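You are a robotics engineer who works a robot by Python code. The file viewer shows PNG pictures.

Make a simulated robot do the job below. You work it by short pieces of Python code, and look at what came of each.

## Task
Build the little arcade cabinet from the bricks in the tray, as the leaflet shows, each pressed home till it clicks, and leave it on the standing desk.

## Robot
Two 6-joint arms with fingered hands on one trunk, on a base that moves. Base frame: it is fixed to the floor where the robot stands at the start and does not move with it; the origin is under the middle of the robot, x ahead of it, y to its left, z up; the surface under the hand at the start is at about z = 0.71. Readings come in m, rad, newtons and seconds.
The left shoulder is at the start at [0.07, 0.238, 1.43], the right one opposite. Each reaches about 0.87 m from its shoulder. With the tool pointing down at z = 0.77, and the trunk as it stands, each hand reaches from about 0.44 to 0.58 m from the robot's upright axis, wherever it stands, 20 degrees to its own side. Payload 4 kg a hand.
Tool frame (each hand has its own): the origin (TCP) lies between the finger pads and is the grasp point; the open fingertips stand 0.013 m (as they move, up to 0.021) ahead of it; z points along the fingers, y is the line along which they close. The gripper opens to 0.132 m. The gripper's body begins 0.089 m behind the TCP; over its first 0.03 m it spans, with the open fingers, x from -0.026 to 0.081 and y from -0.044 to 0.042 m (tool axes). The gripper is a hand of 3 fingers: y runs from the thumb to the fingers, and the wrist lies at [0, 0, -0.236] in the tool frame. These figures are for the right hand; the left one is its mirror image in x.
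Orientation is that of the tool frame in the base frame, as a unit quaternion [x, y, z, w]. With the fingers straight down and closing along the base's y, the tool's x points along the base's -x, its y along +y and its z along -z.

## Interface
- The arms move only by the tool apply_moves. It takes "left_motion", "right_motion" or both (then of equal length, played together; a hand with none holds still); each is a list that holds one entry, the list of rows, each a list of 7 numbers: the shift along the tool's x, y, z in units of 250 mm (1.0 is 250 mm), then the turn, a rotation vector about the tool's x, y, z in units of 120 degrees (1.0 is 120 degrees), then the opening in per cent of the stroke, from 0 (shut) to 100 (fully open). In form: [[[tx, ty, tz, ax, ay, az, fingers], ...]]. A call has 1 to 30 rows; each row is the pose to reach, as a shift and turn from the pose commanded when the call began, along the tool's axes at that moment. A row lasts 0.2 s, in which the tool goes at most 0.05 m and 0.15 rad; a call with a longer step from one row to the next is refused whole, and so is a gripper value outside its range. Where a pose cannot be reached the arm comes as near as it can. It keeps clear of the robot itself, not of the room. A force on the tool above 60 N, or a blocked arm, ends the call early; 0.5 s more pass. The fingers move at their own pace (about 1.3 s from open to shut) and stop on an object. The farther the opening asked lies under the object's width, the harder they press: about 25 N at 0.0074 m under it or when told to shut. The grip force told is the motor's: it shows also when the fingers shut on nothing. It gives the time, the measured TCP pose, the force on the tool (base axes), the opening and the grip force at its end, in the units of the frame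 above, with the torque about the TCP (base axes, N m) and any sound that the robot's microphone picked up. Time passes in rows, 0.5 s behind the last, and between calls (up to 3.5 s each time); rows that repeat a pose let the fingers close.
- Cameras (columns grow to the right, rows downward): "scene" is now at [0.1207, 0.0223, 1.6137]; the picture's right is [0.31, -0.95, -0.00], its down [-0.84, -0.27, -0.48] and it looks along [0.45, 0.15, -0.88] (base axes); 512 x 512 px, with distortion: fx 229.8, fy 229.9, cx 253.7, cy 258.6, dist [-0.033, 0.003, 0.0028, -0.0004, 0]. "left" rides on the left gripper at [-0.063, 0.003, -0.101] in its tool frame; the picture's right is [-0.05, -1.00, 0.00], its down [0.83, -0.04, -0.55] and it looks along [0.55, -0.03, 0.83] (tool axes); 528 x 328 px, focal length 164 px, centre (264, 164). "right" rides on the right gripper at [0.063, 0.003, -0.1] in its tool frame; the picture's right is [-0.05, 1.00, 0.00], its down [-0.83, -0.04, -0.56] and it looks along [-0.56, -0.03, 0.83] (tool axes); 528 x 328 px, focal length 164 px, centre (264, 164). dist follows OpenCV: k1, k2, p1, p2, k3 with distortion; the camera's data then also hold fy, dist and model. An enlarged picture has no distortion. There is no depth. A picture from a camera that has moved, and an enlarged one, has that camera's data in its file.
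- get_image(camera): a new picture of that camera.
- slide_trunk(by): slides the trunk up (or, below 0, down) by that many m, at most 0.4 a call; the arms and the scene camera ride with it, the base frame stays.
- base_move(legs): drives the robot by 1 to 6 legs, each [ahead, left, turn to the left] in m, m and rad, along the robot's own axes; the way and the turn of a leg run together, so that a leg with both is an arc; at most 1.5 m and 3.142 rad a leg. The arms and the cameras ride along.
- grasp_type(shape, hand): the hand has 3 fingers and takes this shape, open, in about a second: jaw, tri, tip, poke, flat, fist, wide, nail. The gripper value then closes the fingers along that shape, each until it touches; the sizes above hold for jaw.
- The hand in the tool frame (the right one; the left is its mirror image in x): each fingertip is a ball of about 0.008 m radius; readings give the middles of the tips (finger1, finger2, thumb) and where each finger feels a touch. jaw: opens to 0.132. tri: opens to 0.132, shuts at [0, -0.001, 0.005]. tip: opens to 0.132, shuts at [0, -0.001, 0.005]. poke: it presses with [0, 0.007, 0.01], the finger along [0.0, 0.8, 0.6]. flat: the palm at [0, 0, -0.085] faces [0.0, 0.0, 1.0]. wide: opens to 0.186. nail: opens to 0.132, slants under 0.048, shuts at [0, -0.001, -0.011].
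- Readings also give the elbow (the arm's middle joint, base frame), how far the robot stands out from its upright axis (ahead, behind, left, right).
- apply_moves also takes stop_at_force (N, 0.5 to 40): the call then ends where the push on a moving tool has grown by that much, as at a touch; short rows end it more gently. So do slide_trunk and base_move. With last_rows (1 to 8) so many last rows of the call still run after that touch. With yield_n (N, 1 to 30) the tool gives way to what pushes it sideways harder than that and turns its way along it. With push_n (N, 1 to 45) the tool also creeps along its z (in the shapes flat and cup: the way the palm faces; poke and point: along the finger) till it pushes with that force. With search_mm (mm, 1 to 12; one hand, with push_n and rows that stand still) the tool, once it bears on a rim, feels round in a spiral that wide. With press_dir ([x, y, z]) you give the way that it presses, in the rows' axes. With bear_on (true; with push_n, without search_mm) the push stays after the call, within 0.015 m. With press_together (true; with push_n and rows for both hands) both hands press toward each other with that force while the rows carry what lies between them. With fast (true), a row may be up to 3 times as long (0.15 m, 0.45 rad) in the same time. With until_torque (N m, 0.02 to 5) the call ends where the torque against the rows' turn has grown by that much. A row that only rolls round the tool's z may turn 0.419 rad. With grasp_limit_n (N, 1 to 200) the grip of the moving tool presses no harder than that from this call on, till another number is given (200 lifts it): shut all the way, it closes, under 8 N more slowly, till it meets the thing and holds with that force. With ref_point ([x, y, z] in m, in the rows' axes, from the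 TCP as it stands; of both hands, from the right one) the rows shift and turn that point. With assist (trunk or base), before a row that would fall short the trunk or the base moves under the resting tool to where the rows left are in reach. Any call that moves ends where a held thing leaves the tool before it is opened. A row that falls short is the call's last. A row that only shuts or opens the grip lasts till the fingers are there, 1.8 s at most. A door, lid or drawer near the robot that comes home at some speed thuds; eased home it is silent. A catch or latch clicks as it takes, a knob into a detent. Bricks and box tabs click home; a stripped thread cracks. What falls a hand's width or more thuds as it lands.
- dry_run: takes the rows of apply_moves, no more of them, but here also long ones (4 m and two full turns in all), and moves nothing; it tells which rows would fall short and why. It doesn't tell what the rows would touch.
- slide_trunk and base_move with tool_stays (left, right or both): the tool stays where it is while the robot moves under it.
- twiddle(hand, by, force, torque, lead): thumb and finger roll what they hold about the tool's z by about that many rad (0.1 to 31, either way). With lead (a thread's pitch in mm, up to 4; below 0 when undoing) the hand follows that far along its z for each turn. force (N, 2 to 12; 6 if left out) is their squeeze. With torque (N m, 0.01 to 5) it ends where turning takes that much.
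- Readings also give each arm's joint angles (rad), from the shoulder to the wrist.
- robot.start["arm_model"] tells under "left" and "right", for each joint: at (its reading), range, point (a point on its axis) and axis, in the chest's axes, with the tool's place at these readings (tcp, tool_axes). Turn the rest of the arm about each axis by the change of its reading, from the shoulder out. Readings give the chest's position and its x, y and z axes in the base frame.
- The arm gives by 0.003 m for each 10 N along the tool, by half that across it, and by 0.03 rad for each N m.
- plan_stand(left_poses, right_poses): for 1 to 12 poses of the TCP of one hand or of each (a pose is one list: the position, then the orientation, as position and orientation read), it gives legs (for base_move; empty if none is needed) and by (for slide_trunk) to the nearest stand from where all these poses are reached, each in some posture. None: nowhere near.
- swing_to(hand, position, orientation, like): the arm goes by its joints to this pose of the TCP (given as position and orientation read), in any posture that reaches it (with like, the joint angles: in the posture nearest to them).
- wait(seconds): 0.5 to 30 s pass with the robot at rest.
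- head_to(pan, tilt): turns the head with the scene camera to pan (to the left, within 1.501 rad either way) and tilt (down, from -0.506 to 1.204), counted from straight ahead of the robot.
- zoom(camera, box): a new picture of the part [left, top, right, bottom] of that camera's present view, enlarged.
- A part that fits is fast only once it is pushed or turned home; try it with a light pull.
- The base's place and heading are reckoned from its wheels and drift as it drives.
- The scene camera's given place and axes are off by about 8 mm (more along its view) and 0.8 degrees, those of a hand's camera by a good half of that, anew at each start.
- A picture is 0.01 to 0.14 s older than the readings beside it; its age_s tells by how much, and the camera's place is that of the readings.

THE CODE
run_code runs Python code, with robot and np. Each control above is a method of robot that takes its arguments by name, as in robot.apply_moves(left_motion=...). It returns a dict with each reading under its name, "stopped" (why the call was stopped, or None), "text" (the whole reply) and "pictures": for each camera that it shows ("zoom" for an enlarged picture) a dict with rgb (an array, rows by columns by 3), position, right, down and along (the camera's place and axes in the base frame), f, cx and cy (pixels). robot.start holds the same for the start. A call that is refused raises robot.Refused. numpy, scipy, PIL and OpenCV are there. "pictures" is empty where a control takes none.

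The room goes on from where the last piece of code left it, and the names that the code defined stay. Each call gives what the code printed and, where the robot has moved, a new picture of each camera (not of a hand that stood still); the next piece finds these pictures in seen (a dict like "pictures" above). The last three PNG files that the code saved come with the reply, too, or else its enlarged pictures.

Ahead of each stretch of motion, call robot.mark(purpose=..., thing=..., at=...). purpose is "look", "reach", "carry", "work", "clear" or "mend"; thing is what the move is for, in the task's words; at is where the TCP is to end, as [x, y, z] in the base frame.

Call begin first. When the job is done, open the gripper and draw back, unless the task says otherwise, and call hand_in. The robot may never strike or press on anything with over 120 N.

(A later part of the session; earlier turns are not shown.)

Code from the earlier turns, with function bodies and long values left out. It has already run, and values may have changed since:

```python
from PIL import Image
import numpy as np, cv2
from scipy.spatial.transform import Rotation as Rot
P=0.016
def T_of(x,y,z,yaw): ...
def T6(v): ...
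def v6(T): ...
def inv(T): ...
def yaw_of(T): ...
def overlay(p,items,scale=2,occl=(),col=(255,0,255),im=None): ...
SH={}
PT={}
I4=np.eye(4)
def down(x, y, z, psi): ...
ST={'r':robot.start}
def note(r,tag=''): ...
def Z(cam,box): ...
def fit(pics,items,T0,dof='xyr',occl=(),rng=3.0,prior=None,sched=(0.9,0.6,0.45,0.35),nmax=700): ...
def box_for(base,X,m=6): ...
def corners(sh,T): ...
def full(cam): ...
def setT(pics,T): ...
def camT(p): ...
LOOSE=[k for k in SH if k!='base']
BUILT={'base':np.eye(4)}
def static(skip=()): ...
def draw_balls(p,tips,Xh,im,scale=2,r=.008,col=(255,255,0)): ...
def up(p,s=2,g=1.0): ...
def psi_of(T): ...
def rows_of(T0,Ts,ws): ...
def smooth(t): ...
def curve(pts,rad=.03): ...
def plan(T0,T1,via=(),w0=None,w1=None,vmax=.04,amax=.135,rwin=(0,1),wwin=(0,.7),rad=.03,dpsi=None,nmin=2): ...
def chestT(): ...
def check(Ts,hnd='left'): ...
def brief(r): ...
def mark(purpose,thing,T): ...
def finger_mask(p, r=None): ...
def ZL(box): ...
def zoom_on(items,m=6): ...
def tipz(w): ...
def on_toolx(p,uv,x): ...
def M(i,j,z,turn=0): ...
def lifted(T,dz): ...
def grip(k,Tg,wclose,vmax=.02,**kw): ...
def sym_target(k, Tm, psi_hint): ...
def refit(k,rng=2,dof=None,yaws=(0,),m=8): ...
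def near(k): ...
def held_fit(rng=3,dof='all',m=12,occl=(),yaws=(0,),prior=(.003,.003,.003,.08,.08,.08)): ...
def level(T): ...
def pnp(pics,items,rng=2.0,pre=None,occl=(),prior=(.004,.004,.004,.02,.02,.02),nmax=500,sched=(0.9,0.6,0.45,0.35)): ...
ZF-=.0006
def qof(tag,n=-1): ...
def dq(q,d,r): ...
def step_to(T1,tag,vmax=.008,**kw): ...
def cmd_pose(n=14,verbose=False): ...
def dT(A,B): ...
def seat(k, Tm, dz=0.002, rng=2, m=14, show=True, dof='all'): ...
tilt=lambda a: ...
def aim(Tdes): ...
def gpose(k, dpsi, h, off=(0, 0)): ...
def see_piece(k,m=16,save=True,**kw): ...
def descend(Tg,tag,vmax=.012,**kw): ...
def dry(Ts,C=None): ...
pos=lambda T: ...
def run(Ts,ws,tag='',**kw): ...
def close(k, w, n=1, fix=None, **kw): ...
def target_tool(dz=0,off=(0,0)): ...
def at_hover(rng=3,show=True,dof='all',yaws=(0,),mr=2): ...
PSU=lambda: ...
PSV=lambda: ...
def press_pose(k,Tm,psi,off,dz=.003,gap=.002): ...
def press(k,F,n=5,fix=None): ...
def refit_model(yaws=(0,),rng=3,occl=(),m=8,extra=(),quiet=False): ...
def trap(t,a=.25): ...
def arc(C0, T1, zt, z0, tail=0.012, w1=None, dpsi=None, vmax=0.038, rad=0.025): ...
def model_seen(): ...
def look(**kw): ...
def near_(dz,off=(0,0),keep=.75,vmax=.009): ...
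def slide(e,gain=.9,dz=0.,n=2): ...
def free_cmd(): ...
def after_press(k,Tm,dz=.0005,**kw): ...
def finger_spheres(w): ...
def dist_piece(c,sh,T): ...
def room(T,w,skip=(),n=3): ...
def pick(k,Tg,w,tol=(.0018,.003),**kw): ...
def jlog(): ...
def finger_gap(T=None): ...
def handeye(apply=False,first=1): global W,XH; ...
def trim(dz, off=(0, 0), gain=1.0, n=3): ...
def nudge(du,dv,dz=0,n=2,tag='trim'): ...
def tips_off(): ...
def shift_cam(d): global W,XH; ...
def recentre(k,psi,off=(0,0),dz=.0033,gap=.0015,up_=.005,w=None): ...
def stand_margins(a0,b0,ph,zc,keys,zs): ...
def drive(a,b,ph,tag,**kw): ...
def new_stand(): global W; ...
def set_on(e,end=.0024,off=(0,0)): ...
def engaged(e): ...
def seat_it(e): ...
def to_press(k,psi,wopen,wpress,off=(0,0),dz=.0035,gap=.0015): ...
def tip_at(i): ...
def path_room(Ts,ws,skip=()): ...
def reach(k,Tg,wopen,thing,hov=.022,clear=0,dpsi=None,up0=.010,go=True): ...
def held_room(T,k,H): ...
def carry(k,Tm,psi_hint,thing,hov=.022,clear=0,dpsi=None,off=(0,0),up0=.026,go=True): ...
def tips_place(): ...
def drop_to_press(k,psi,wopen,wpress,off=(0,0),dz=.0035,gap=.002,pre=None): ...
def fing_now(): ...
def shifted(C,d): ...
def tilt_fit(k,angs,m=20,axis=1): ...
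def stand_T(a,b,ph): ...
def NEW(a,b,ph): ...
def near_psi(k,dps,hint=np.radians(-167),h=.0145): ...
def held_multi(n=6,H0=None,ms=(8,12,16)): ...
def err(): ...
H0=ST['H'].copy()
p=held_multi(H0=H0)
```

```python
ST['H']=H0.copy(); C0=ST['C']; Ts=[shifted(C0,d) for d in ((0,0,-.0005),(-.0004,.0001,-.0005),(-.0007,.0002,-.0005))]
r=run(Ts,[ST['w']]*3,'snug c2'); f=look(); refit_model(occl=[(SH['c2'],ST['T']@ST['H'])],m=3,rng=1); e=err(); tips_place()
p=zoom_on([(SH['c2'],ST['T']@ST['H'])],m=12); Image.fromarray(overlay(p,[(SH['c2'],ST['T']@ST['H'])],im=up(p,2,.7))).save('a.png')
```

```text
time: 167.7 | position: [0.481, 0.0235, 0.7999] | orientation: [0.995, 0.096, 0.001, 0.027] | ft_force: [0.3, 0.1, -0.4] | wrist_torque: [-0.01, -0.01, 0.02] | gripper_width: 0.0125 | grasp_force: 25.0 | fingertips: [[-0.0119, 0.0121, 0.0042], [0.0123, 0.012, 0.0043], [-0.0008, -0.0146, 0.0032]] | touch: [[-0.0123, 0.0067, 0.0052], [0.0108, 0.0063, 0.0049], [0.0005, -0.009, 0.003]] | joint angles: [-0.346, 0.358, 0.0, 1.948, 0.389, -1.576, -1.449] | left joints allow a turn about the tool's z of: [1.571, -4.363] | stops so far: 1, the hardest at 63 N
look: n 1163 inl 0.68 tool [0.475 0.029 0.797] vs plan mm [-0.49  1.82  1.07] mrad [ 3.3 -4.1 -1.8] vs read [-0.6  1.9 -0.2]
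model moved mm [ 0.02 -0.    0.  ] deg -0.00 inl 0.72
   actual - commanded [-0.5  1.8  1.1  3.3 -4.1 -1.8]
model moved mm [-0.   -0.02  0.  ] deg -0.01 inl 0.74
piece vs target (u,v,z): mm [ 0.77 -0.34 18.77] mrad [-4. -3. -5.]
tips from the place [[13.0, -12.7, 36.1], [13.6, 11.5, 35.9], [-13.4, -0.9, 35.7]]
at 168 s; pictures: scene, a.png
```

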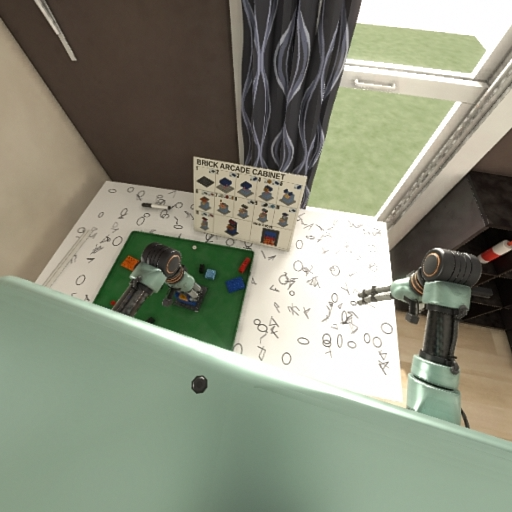

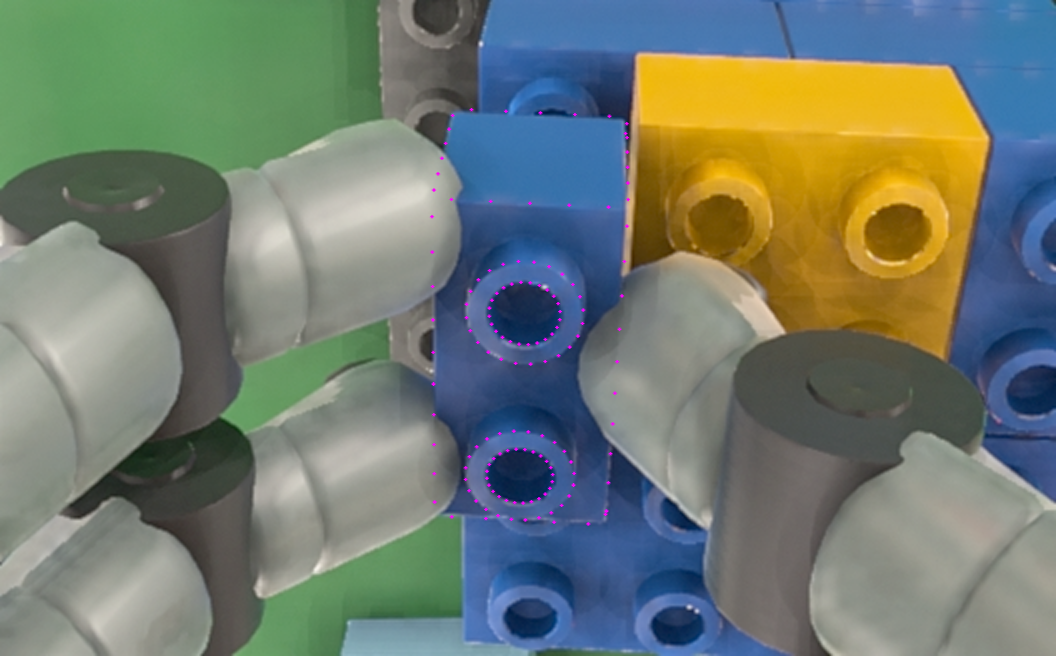

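```python
C0=ST['C']; Ts=[shifted(C0,d) for d in ((-.0003,0,-.0006),(-.0011,.0002,-.0006))]
r=run(Ts,[ST['w']]*2,'snug c2'); f=look(); refit_model(occl=[(SH['c2'],ST['T']@ST['H'])],m=3,rng=1); e=err(); tips_place()
p=zoom_on([(SH['c2'],ST['T']@ST['H'])],m=12); Image.fromarray(overlay(p,[(SH['c2'],ST['T']@ST['H'])],im=up(p,2,.7))).save('a.png')
```

```text
time: 168.4 | position: [0.4814, 0.0251, 0.7993] | orientation: [0.995, 0.096, 0.001, 0.027] | ft_force: [-0.5, -0.5, 0.6] | wrist_torque: [0.02, -0.02, -0.01] | gripper_width: 0.0125 | grasp_force: 24.0 | fingertips: [[-0.0122, 0.0128, 0.0056], [0.0123, 0.012, 0.0043], [-0.0008, -0.0146, 0.0032]] | touch: [[-0.0122, 0.0072, 0.0053], [0.0107, 0.0072, 0.0049], [0.0012, -0.0088, 0.0045]] | joint angles: [-0.344, 0.361, 0.0, 1.943, 0.393, -1.573, -1.45] | left joints allow a turn about the tool's z of: [1.571, -4.363] | stops so far: 1, the hardest at 63 N
look: n 1158 inl 0.67 tool [0.475 0.031 0.796] vs plan mm [-0.2   2.05  0.63] mrad [ 2.8 -4.2 -1.8] vs read [-0.6  1.7 -0.5]
model moved mm [0.03 0.01 0.  ] deg 0.01 inl 0.72
   actual - commanded [-0.2  2.   0.6  2.8 -4.2 -1.8]
model moved mm [-0.03 -0.    0.  ] deg 0.01 inl 0.76
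piece vs target (u,v,z): mm [-0.48  0.18 17.72] mrad [-4. -3. -5.]
tips from the place [[12.5, -12.5, 33.7], [12.3, 12.1, 34.9], [-14.6, -0.4, 34.6]]
at 168 s; pictures: scene, a.png
```

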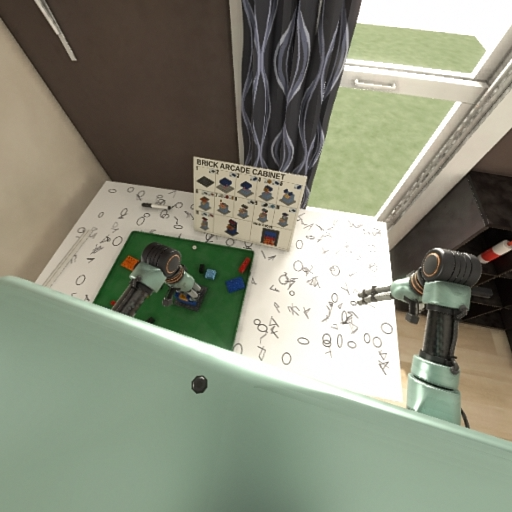

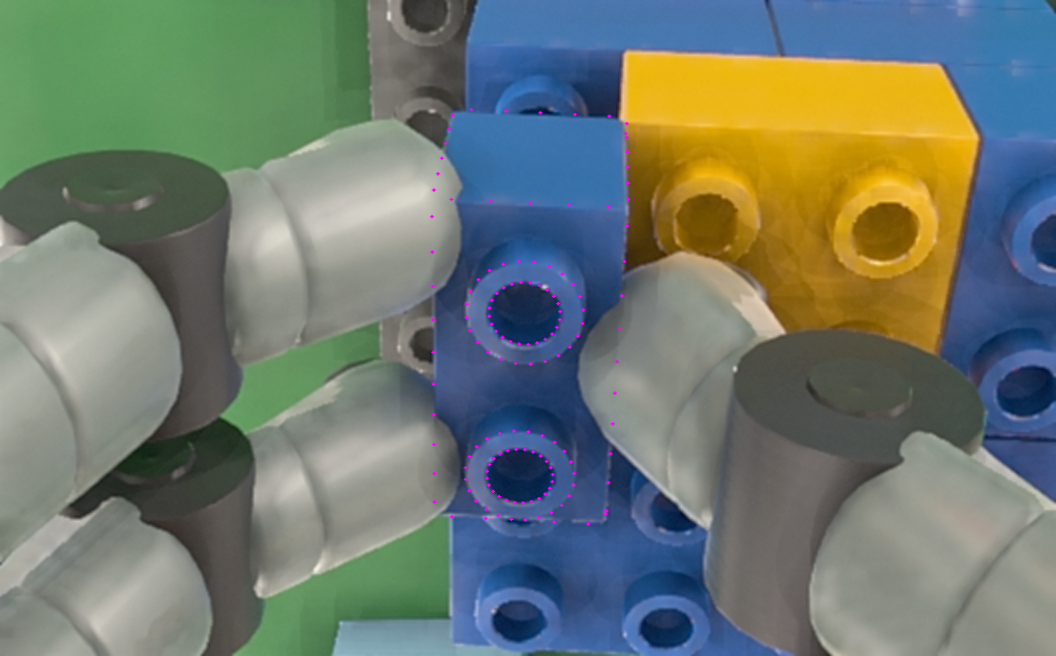

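```python
T,e=drop_to_press('c2',PSU()-np.pi,.023,.023,off=(0,-.0195),gap=.0025)
```

```text
time: 170.7 | position: [0.4765, 0.0431, 0.8031] | orientation: [0.994, 0.11, -0.002, 0.004] | ft_force: [1.1, 0.1, 0.1] | wrist_torque: [-0.01, 0.02, 0.0] | gripper_width: 0.0232 | grasp_force: 0.1 | fingertips: [[-0.0117, 0.0193, 0.0045], [0.0128, 0.0196, 0.005], [0.0002, -0.0197, 0.0037]] | joint angles: [-0.353, 0.408, 0.0, 1.955, 0.391, -1.574, -1.401] | left joints allow a turn about the tool's z of: [1.571, -4.363] | stops so far: 1, the hardest at 63 N
look: n 1182 inl 0.70 tool [0.469 0.05  0.801] vs plan mm [-1.35  2.34  1.16] mrad [-5.  -0.5  2.6] vs read [-0.4  2.1 -0.1]
model moved mm [-0.01 -0.01  0.  ] deg -0.04 inl 0.75
look: n 1183 inl 0.70 tool [0.469 0.05  0.801] vs plan mm [-0.01  0.   -0.01] mrad [ 0.  -0.  -0.1] vs read [-0.4  2.1 -0.1]
   actual - commanded [-1.4  2.3  1.2 -4.9 -0.5  2.5]
model moved mm [-0.01 -0.    0.  ] deg 0.00 inl 0.75
c2 seat: mm [-0.18 -0.07 -0.79] mrad [ 12. -49.  -3.] inl 0.67 sd [ 0.58  0.14  1.42  9.75 15.41  5.23]
tips in model frame, from the place: [[-0.7, -12.7, 39.4], [-0.5, 11.8, 38.8], [-39.7, -0.9, 39.9]]
at 171 s; pictures: scene, left, a.png
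```

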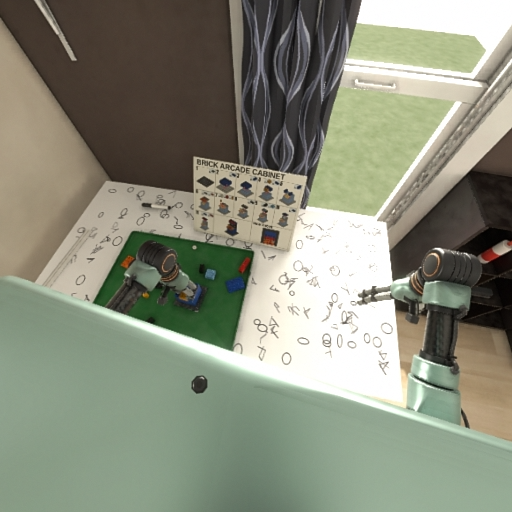

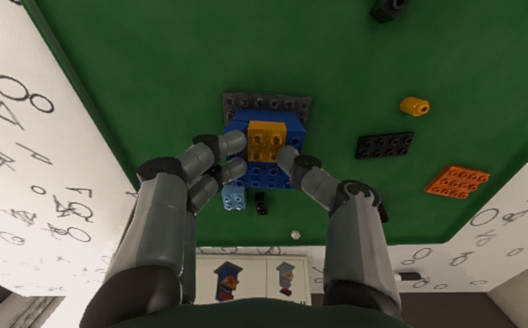

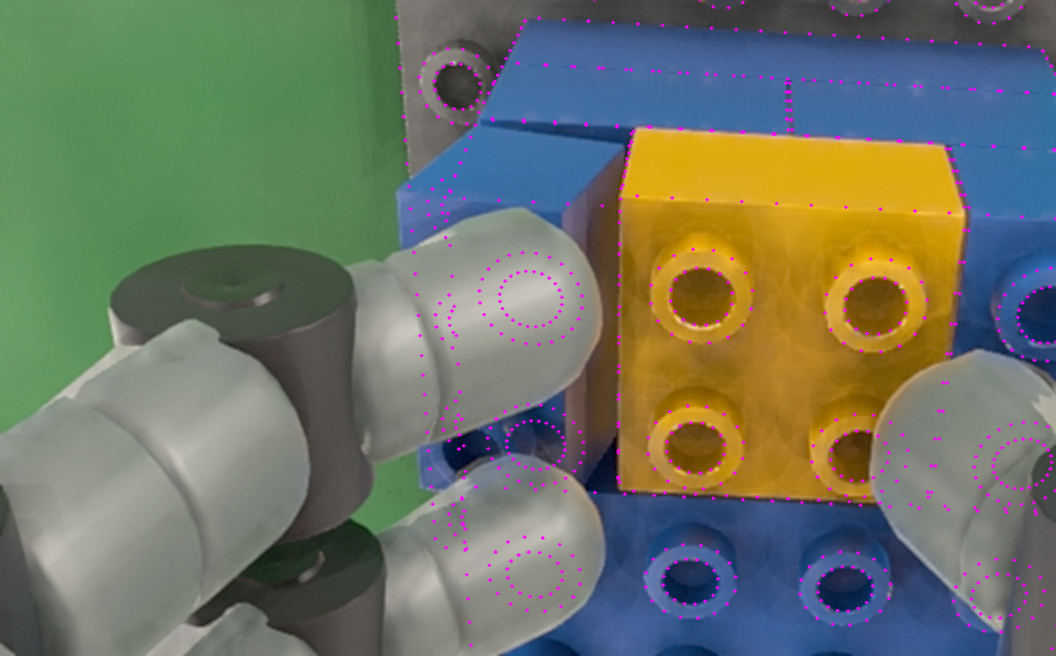

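```python
T=tilt_fit('c2',(20,16,12,8))
```

```text
20 0.96 [-0.1  0.1  3.6] [-0.1 12.9 -0.3]
16 0.96 [-0.1  0.1  3.6] [-0.1 12.9 -0.3]
12 0.96 [-0.1  0.1  3.6] [-0.1 12.8 -0.3]
8 0.96 [-0.1  0.1  3.7] [-0.1 12.9 -0.3]
at 171 s; pictures: a.png
```

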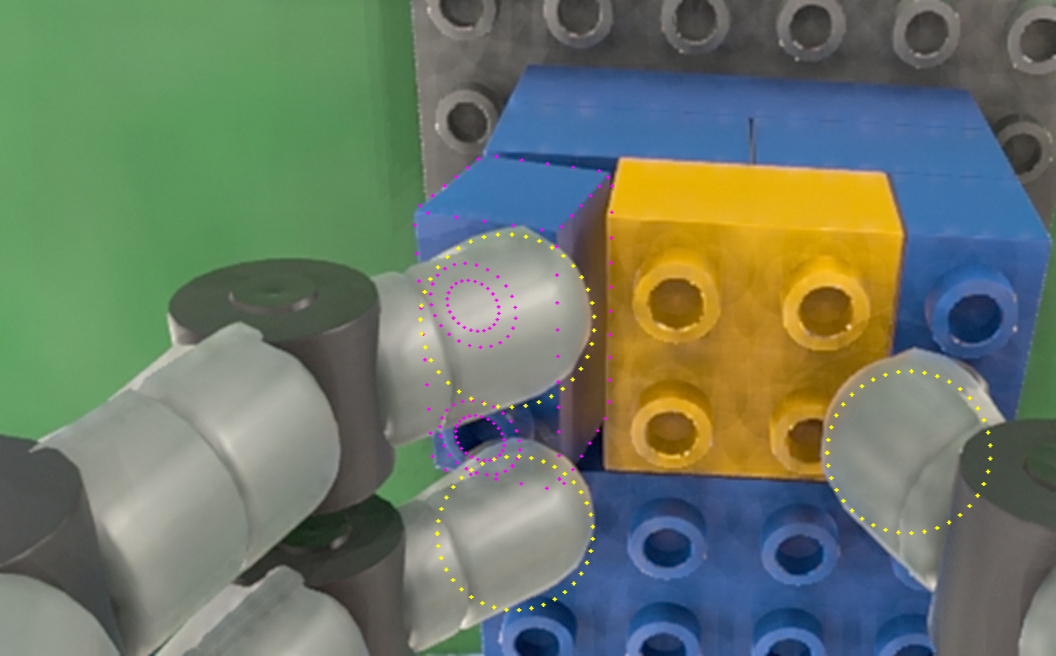

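```python
C0=ST['C']; Ts=[shifted(C0,d) for d in ((.003,.0004,-.0003),(.005,.0005,-.0012))]
mark('work',ST['thing'],lifted(C0,-.007)); r=run(Ts,[ST['w']]*2,'over c2',quiet=True)
C0=ST['C']; Ts=[shifted(C0,(u,0,0)) for u in (0,-.0005,-.002,-.0035,-.004,-.004,-.004)]
r=run(Ts,[ST['w']]*len(Ts),'press c2',push_n=12)
T,e=after_press('c2',ST['Tm'],dz=.0005)
```

```text
time: 173.4 | position: [0.4783, 0.0414, 0.7971] | orientation: [0.994, 0.109, -0.001, 0.004] | ft_force: [-2.3, 0.9, 12.6] | mean force: [-1.27, -0.16, 13.14] | wrist_torque: [-0.17, -0.01, -0.03] | gripper_width: 0.0233 | grasp_force: 0.1 | fingertips: [[-0.012, 0.0178, 0.0046], [0.0119, 0.0184, 0.0052], [0.0002, -0.0197, 0.0037]] | touch: [[-0.0097, 0.0167, 0.0139], [0.0099, 0.0168, 0.0136], -] | joint angles: [-0.34, 0.386, 0.0, 1.925, 0.37, -1.564, -1.422] | left joints allow a turn about the tool's z of: [1.571, -4.363] | heard: click | stops so far: 1, the hardest at 63 N
look: n 1160 inl 0.69 tool [0.472 0.048 0.794] vs plan mm [ 0.64  2.44 -0.04] mrad [ 2.  -1.6  1.1] vs read [ 0.   1.5 -0.5]
model moved mm [ 0.01 -0.03  0.  ] deg 0.00 inl 0.73
   actual - commanded [ 0.6  1.4  4.9 -1.8 -0.7 -3.6]
model moved mm [0. 0. 0.] deg -0.00 inl 0.73
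c2 seat: mm [ 1.04 -0.47 -0.27] mrad [-21. -55. -11.] inl 0.71 sd [ 0.3   0.12  0.94 13.75 25.09  5.08]
tips in model frame, from the place: [[0.2, -10.9, 32.5], [0.8, 13.0, 31.8], [-37.3, 1.2, 33.1]]
at 173 s; pictures: scene, left, a.png
```

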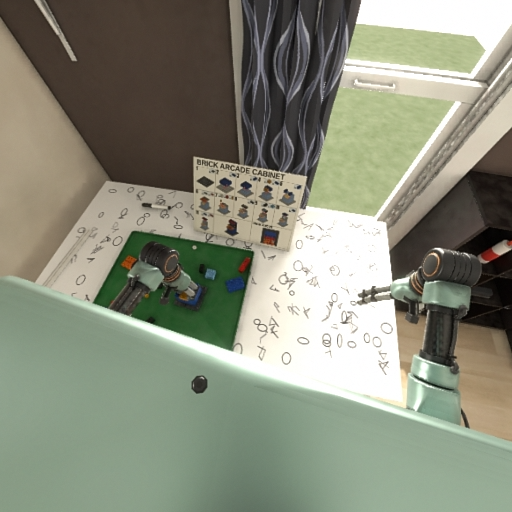

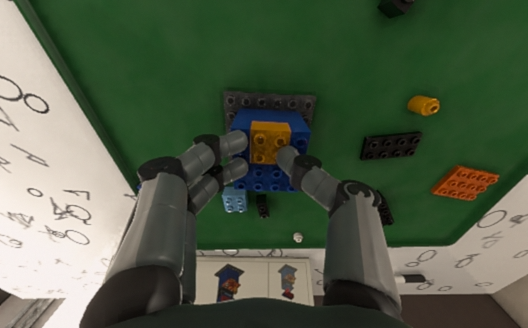

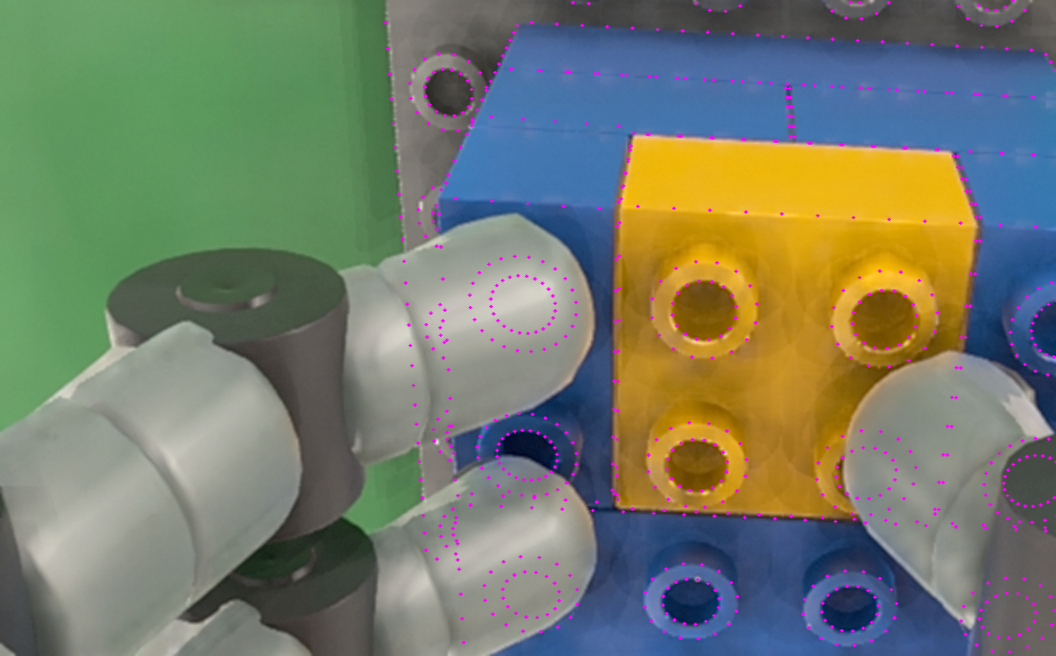

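```python
BUILT['c2']=ST['Tm'].copy()
Tg=near_psi('kpl',(np.pi/2,-np.pi/2),h=.0092); print(np.degrees(psi_of(Tg)),room(Tg,.078,skip=['kpl']))
r=reach('kpl',Tg,.078,'black 2x4 plate',hov=.022)
if r: see_piece('kpl')
```

```text
-157.56673535971112 [('yrd', np.float64(41.1)), ('base', np.float64(43.9)), ('b5', np.float64(50.0))]
rows 9 least room on the way ('kpl', 19.7)
time: 175.8 | position: [0.4629, 0.2014, 0.7522] | orientation: [0.982, 0.19, -0.001, -0.001] | ft_force: [-0.1, 0.6, 0.3] | wrist_torque: [0.0, -0.02, 0.06] | gripper_width: 0.0778 | grasp_force: 0.0 | fingertips: [[-0.011, 0.0468, 0.0054], [0.0116, 0.0475, 0.006], [0.0006, -0.048, 0.004]] | joint angles: [-0.253, 0.709, 0.0, 1.478, 0.726, -1.25, -1.454] | left joints allow a turn about the tool's z of: [1.396, -4.363] | stops so far: 1, the hardest at 63 N
look: n 1197 inl 0.78 tool [0.455 0.208 0.751] vs plan mm [-1.    1.3   1.93] mrad [ 0.3  1.7 -3.3] vs read [ 0.2  2.3 -0. ]
   actual - commanded [-1.   1.3  1.9  0.3  1.7 -3.3]
kpl moved mm [-0.   -0.06  0.  ] deg -0.08 inl 0.90
   in tool mm [ 0.93  1.32 37.83]
at 176 s; pictures: scene, left, a.png
```

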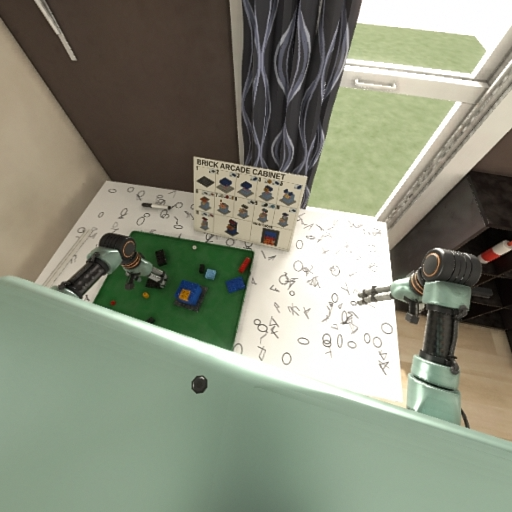

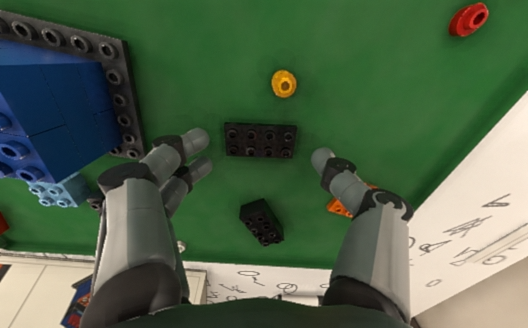

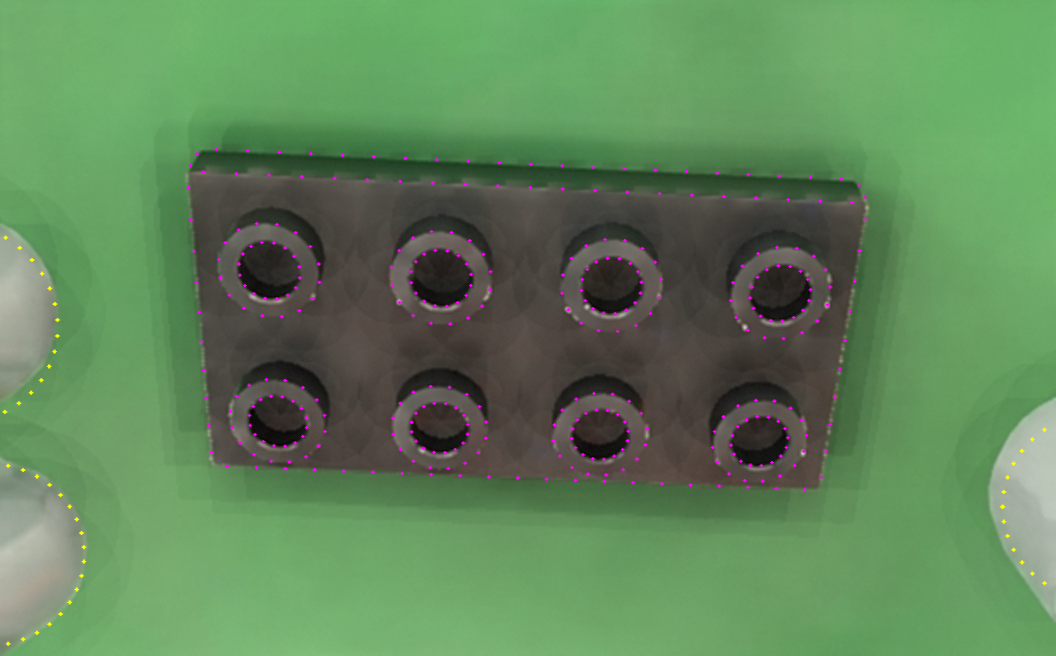

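```python
Tg=near_psi('kpl',(np.pi/2,-np.pi/2),h=.0090); r=descend(Tg,'down kpl',vmax=.010); see_piece('kpl')
```

```text
time: 176.8 | position: [0.4655, 0.2016, 0.7283] | orientation: [0.982, 0.19, 0.0, 0.001] | ft_force: [0.2, 0.2, 3.1] | wrist_torque: [-0.15, -0.07, -0.02] | gripper_width: 0.0778 | grasp_force: 0.1 | fingertips: [[-0.011, 0.0468, 0.0054], [0.0126, 0.0466, 0.0052], [0.0006, -0.048, 0.004]] | touch: [[-0.0111, 0.048, 0.0157], [0.012, 0.0492, 0.0145], -] | joint angles: [-0.204, 0.648, 0.0, 1.379, 0.684, -1.216, -1.515] | left joints allow a turn about the tool's z of: [1.396, -4.363] | stops so far: 1, the hardest at 63 N
look: n 856 inl 0.83 tool [0.457 0.208 0.727] vs plan mm [-0.05  1.96  2.87] mrad [-2.6  1.1 -6.9] vs read [-0.1  1.8  1.1]
   actual - commanded [-0.1  2.   2.9 -2.6  1.1 -6.9]
kpl moved mm [ 0.01 -0.02  0.  ] deg 0.04 inl 0.93
   in tool mm [-1.11  0.23 14.64]
at 177 s; pictures: scene, left, a.png
```

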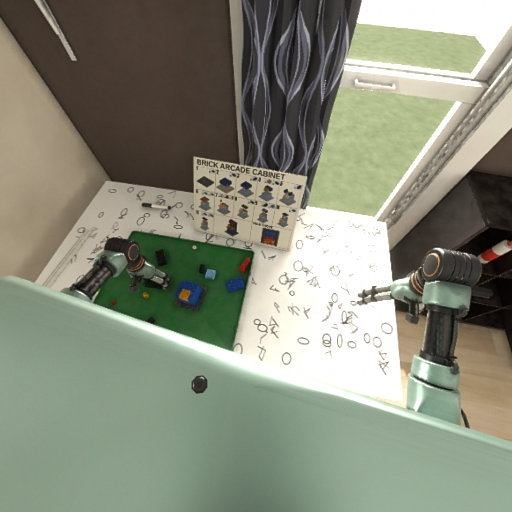

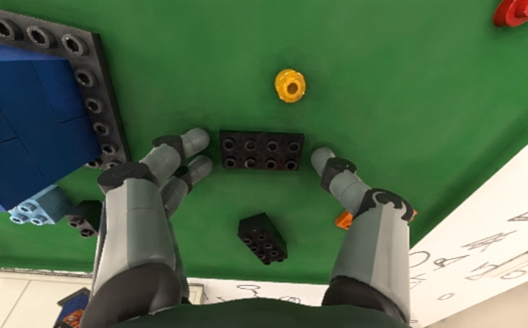

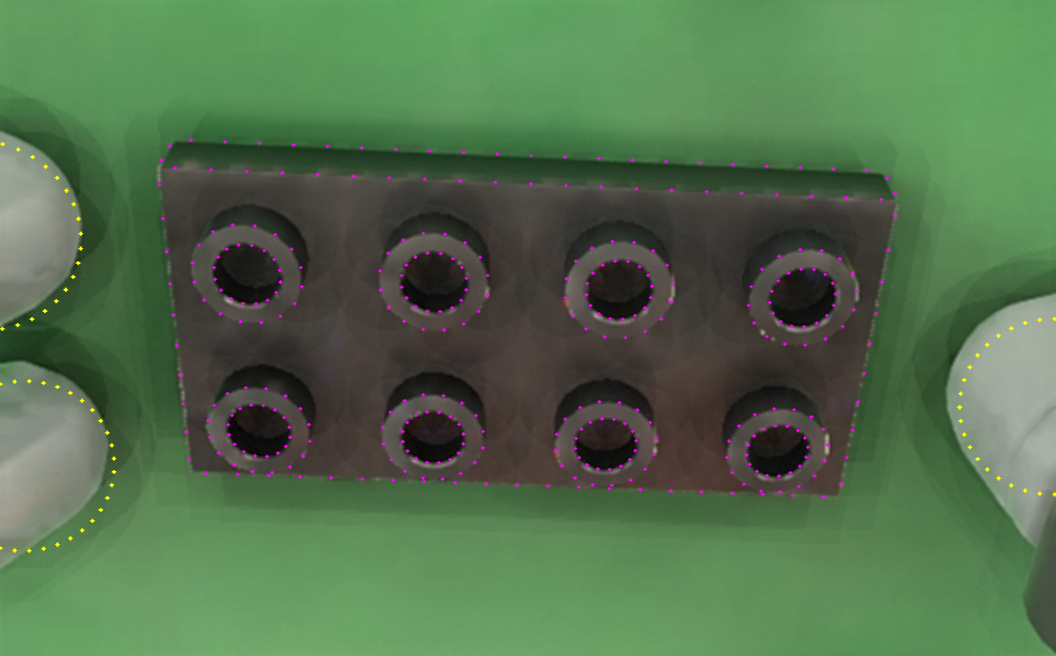

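```python
r=close('kpl',.044)
```

```text
time: 177.9 | position: [0.4658, 0.2017, 0.7287] | orientation: [0.982, 0.19, -0.001, -0.002] | ft_force: [0.5, -0.3, 4.8] | mean force: [-0.08, -0.4, 4.4] | wrist_torque: [0.08, 0.04, -0.03] | gripper_width: 0.05 | grasp_force: 5.0 | fingertips: [[-0.012, 0.0331, 0.0052], [0.0123, 0.033, 0.0052], [0.0003, -0.0324, 0.0031]] | touch: [[-0.0102, 0.0273, 0.009], [0.0124, 0.029, 0.0092], [-0.0017, -0.0334, 0.0099]] | joint angles: [-0.204, 0.646, 0.0, 1.382, 0.677, -1.22, -1.51] | left joints allow a turn about the tool's z of: [1.396, -4.363] | stops so far: 1, the hardest at 63 N
look: n 538 inl 0.84 tool [0.458 0.208 0.728] vs plan mm [0.29 0.09 0.27] mrad [5.2 2.3 1.3] vs read [-0.3  2.2  0.2]
   actual - commanded [ 0.2  2.1  3.1  2.6  3.4 -5.6]
held kpl in tool mm [-1.1  -3.02 14.91] change [ 0.31 -3.31 -0.  ] mrad [-2. -1. 25.] up [0.    0.002] inl 0.93 sd [0.02 0.08 0.13 3.43 4.41 2.22]
at 178 s; pictures: scene, left, a.png
```

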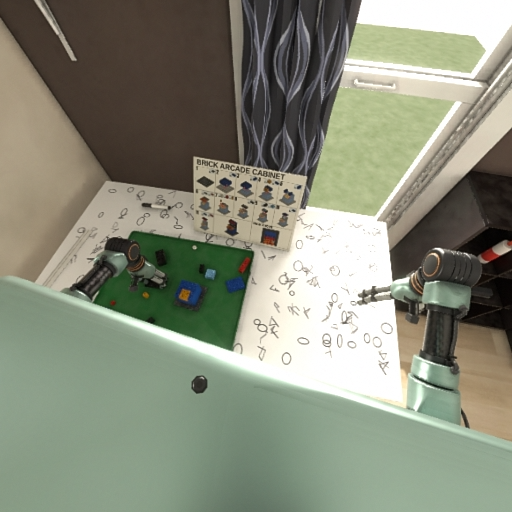

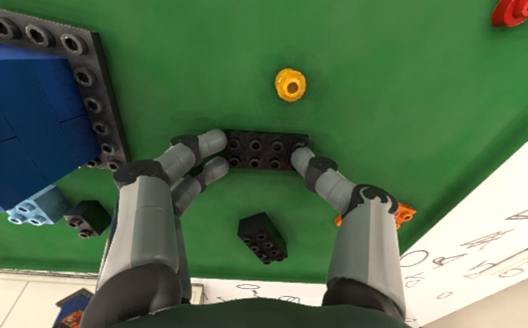

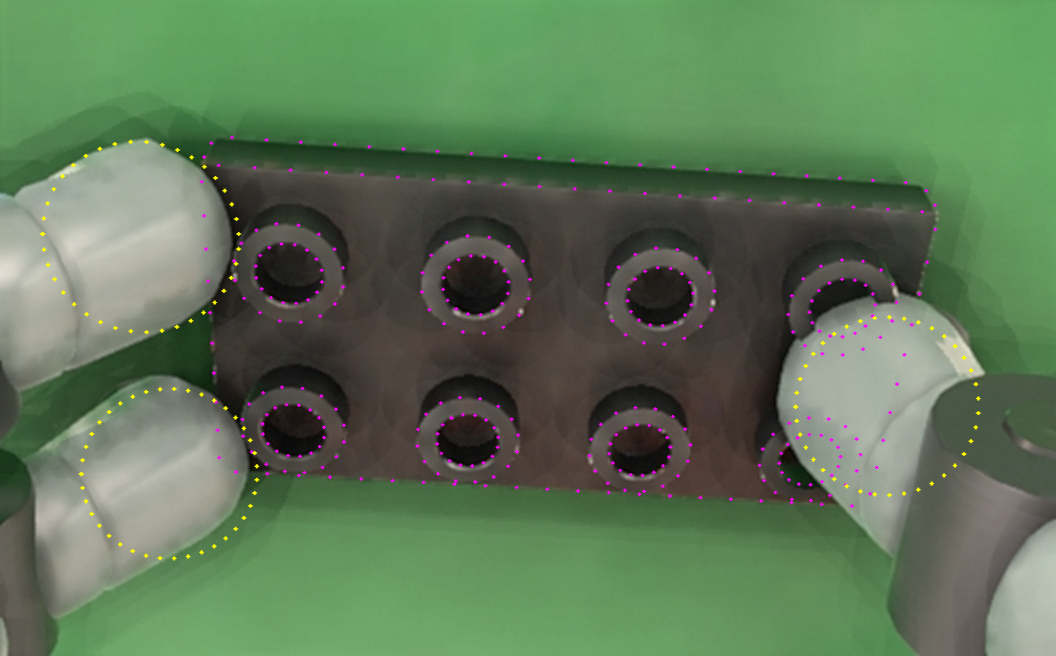

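```python
PT['kpl']=T_of(*(ST['T']@ST['H'])[:2,3],ZF,yaw_of(ST['T']@ST['H'])); LOOSE.append('kpl'); ST['held']=None
C0=ST['C']; ST['D'][2]=1.; ST['D'][3:]=0
Th=aim(down(*PT['kpl'][:2,3],ZF+.05,yaw_of(PT['kpl']))@T_of(0,0,0,0)); print(np.degrees(psi_of(Th)))
Ts,ws=plan(C0,Th,via=[[*C0[:2,3],C0[2,3]+.034]],w0=.074,w1=.074,vmax=.02,rad=.005,rwin=(.3,1))
Ts=[lifted(C0,.002)]+Ts; ws=[.074]+ws; Ts[1]=Ts[1] if Ts[1][2,3]>Ts[0][2,3] else Ts[0]
print(len(Ts),path_room(Ts,ws,skip=['kpl']))
Image.fromarray(up(seen['left'],1,.75)).save('a.png')
```

```text
-69.01115442704956
21 [('yrd', 39.8), ('yrd', 39.8), ('yrd', 39.6), ('yrd', 39.5), ('yrd', 39.7), ('yrd', 39.8), ('yrd', 40.0), ('yrd', 40.3), ('yrd', 40.6), ('yrd', 40.9), ('yrd', 41.1), ('yrd', 41.1), ('yrd', 39.9), ('yrd', 39.9), ('yrd', 36.1), ('yrd', 36.2), ('yrd', 30.8), ('yrd', 31.0), ('yrd', 25.5), ('yrd', 25.8), ('yrd', 20.5), ('yrd', 20.9), ('yrd', 15.9), ('yrd', 16.5), ('yrd', 12.3), ('yrd', 13.2), ('yrd', 9.2), ('yrd', 10.1), ('yrd', 7.7), ('yrd', 8.9), ('yrd', 8.4), ('yrd', 9.5), ('yrd', 10.1), ('yrd', 10.8), ('yrd', 11.6), ('yrd', 11.9), ('yrd', 13.1), ('yrd', 13.2), ('yrd', 13.7), ('yrd', 13.8)]
at 178 s; pictures: a.png
```

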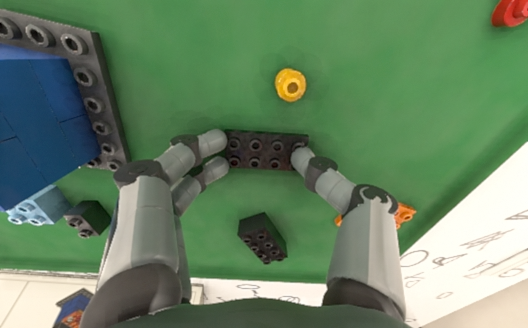

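```python
Th=aim(down(*PT['kpl'][:2,3],ZF+.052,yaw_of(PT['kpl'])))
Ts,ws=plan(lifted(C0,.002),Th,via=[[*C0[:2,3],C0[2,3]+.036]],w0=.076,w1=.11,vmax=.02,amax=.148,rad=.005,rwin=(.1,1),wwin=(.6,1))
Ts=[lifted(C0,.002)]+Ts; ws=[.076]+ws; print(len(Ts),min(path_room(Ts,ws,skip=['kpl']),key=lambda a:a[1]),room(Th,.132))
mark('mend',ST['thing'],Th); r=run(Ts,ws,'off kpl')
r=note(robot.grasp_type(shape='nail',hand='left'),'nail'); brief(r); ST['w']=.132
see_piece('kpl',rng=4,yaws=(0,-2,2))
```

```text
15 ('yrd', 5.7) [('kbr', np.float64(16.2)), ('yrd', np.float64(24.4)), ('k1', np.float64(58.3))]
time: 182.2 | position: [0.4637, 0.205, 0.7665] | orientation: [0.569, 0.822, -0.001, -0.003] | ft_force: [0.2, -0.6, 0.4] | wrist_torque: [-0.04, -0.01, -0.01] | gripper_width: 0.1095 | grasp_force: 0.1 | fingertips: [[-0.0125, 0.0629, 0.0057], [0.0119, 0.0631, 0.0047], [0.0006, -0.0637, 0.0033]] | joint angles: [-0.272, 0.75, 0.0, 1.524, 0.756, -1.267, 0.126] | left joints allow a turn about the tool's z of: [3.142, -2.793] | stops so far: 1, the hardest at 63 N
time: 183.1 | position: [0.4639, 0.2053, 0.7674] | orientation: [0.569, 0.822, -0.001, -0.003] | ft_force: [0.0, 0.7, -0.5] | wrist_torque: [0.01, -0.02, 0.01] | gripper_width: 0.1307 | grasp_force: 0.0 | fingertips: [[-0.0119, 0.0743, 0.0048], [0.0114, 0.0737, 0.0055], [-0.0012, -0.0739, 0.0036]] | joint angles: [-0.272, 0.75, 0.0, 1.527, 0.756, -1.269, 0.127] | stops so far: 1, the hardest at 63 N
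look: n 568 inl 0.54 tool [0.455 0.21  0.766] vs plan mm [-0.46  2.28  2.02] mrad [4.2 6.2 0. ] vs read [-1.2  1.7  0.7]
   actual - commanded [-0.5  2.3  2.   4.2  6.2  0. ]
kpl moved mm [ 1.78 -4.71  0.  ] deg 0.94 inl 0.59
   in tool mm [-5.82  0.77 52.98]
at 183 s; pictures: scene, left, a.png
```

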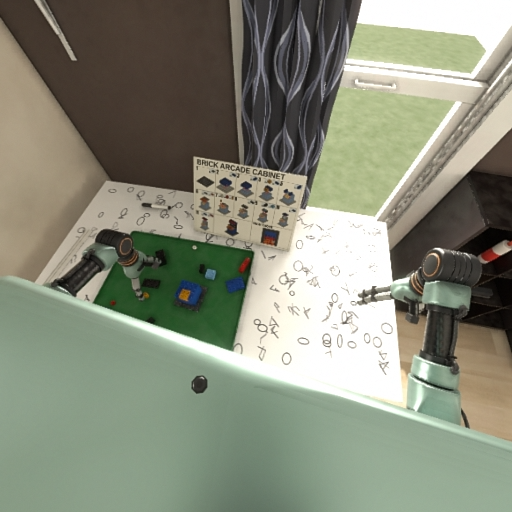

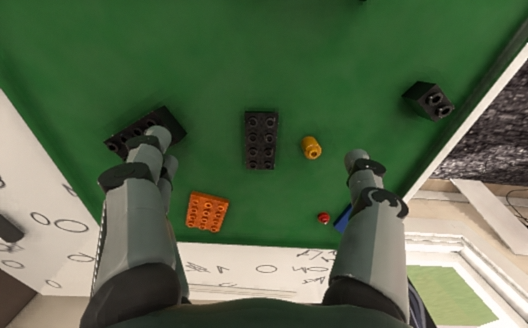

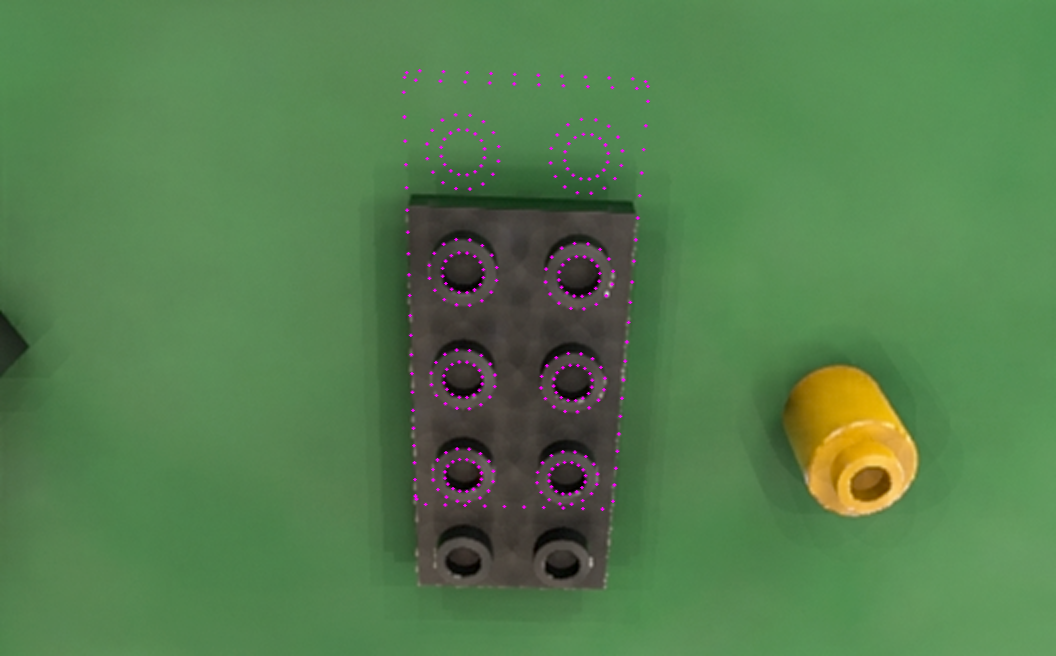

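```python
c=[PT['kpl']@T_of(s*P,0,0,0) for s in (1,-1)]; PT['kpl']=max(c,key=lambda T:(inv(ST['T'])@T)[0,3])
see_piece('kpl',rng=2); T,inf,p=refit('yrd'); 
print('yrd from kpl',((inv(PT['kpl'])@PT['yrd'])[:2,3]*1000).round(1),'in tool',((inv(ST['T'])@PT['yrd'])[:3,3]*1000).round(1))
```

```text
look: n 701 inl 0.71 tool [0.455 0.21  0.766] vs plan mm [-0.05 -0.02 -0.  ] mrad [-0.1 -0.4 -0.1] vs read [-1.2  1.7  0.7]
   actual - commanded [-0.5  2.3  2.   4.1  5.8 -0.1]
kpl moved mm [-0.04  0.02  0.  ] deg 0.03 inl 0.83
   in tool mm [10.21  0.51 53.08]
yrd moved mm [ 0.04 -0.    0.  ] deg 0.00 inl 0.90
yrd from kpl [ -0.3 -50.1] in tool [  9.6 -49.6  53.3]
at 183 s; pictures: a.png
```

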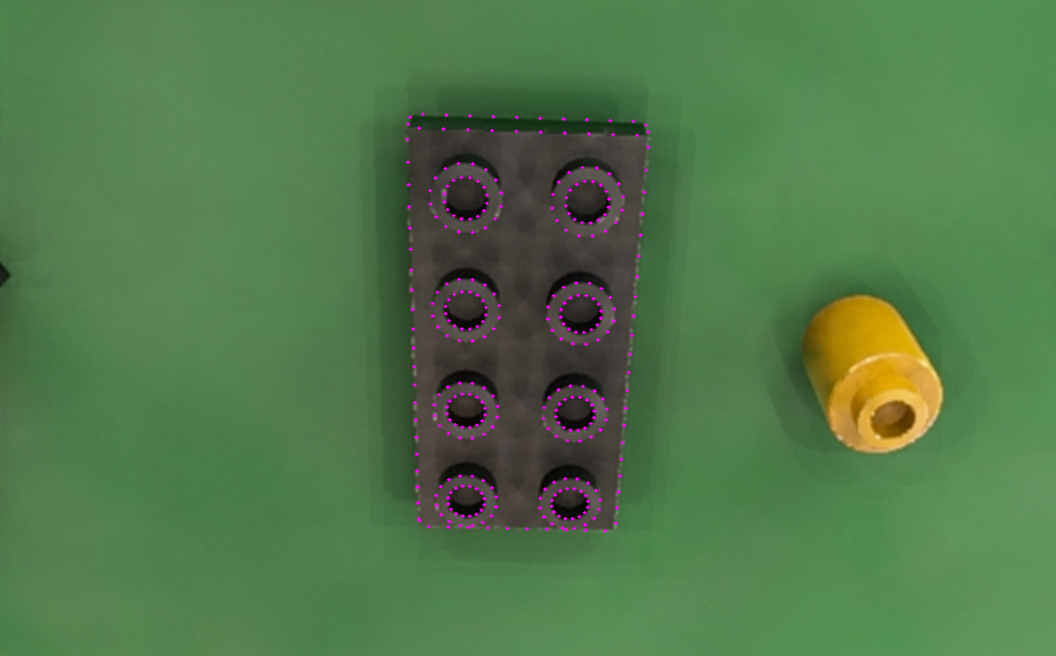

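```python
Tg=gpose('kpl',0,.0095,(-.012,0)); Th=aim(lifted(Tg,.030)); Ts,ws=plan(ST['C'],Th,w1=.041,nmin=5,wwin=(0,.5))
mark('reach',ST['thing'],Tg); r=run(Ts,ws,'narrow nail'); see_piece('kpl',m=45)
pc=ST['T'][:3,3]; ps=robot.get_image(camera='scene')['pictures']['scene']
s=Z('scene',[112,245,176,309]); Image.fromarray(up(s,2,.7)).save('s.png')
```

```text
time: 184.5 | position: [0.4655, 0.2035, 0.7595] | orientation: [0.562, 0.827, 0.0, 0.003] | ft_force: [-0.1, 0.6, 0.3] | wrist_torque: [-0.01, -0.01, 0.01] | gripper_width: 0.0578 | grasp_force: 0.0 | fingertips: [[-0.0121, 0.0304, -0.0103], [0.0126, 0.0299, -0.0101], [-0.0003, -0.0431, 0.0023]] | joint angles: [-0.262, 0.728, 0.0, 1.496, 0.747, -1.248, 0.12] | left joints allow a turn about the tool's z of: [2.967, -2.793] | stops so far: 1, the hardest at 63 N
look: n 698 inl 0.75 tool [0.456 0.209 0.756] vs plan mm [-0.48  2.27  1.29] mrad [2.6 1.4 0.3] vs read [-2.1  1.1 -0.7]
   actual - commanded [-0.5  2.3  1.3  2.6  1.4  0.3]
kpl moved mm [ 0.01 -0.04  0.  ] deg 0.03 inl 0.72
   in tool mm [12.11 -0.19 43.44]
at 185 s; pictures: scene, left, a.png, s.png
```

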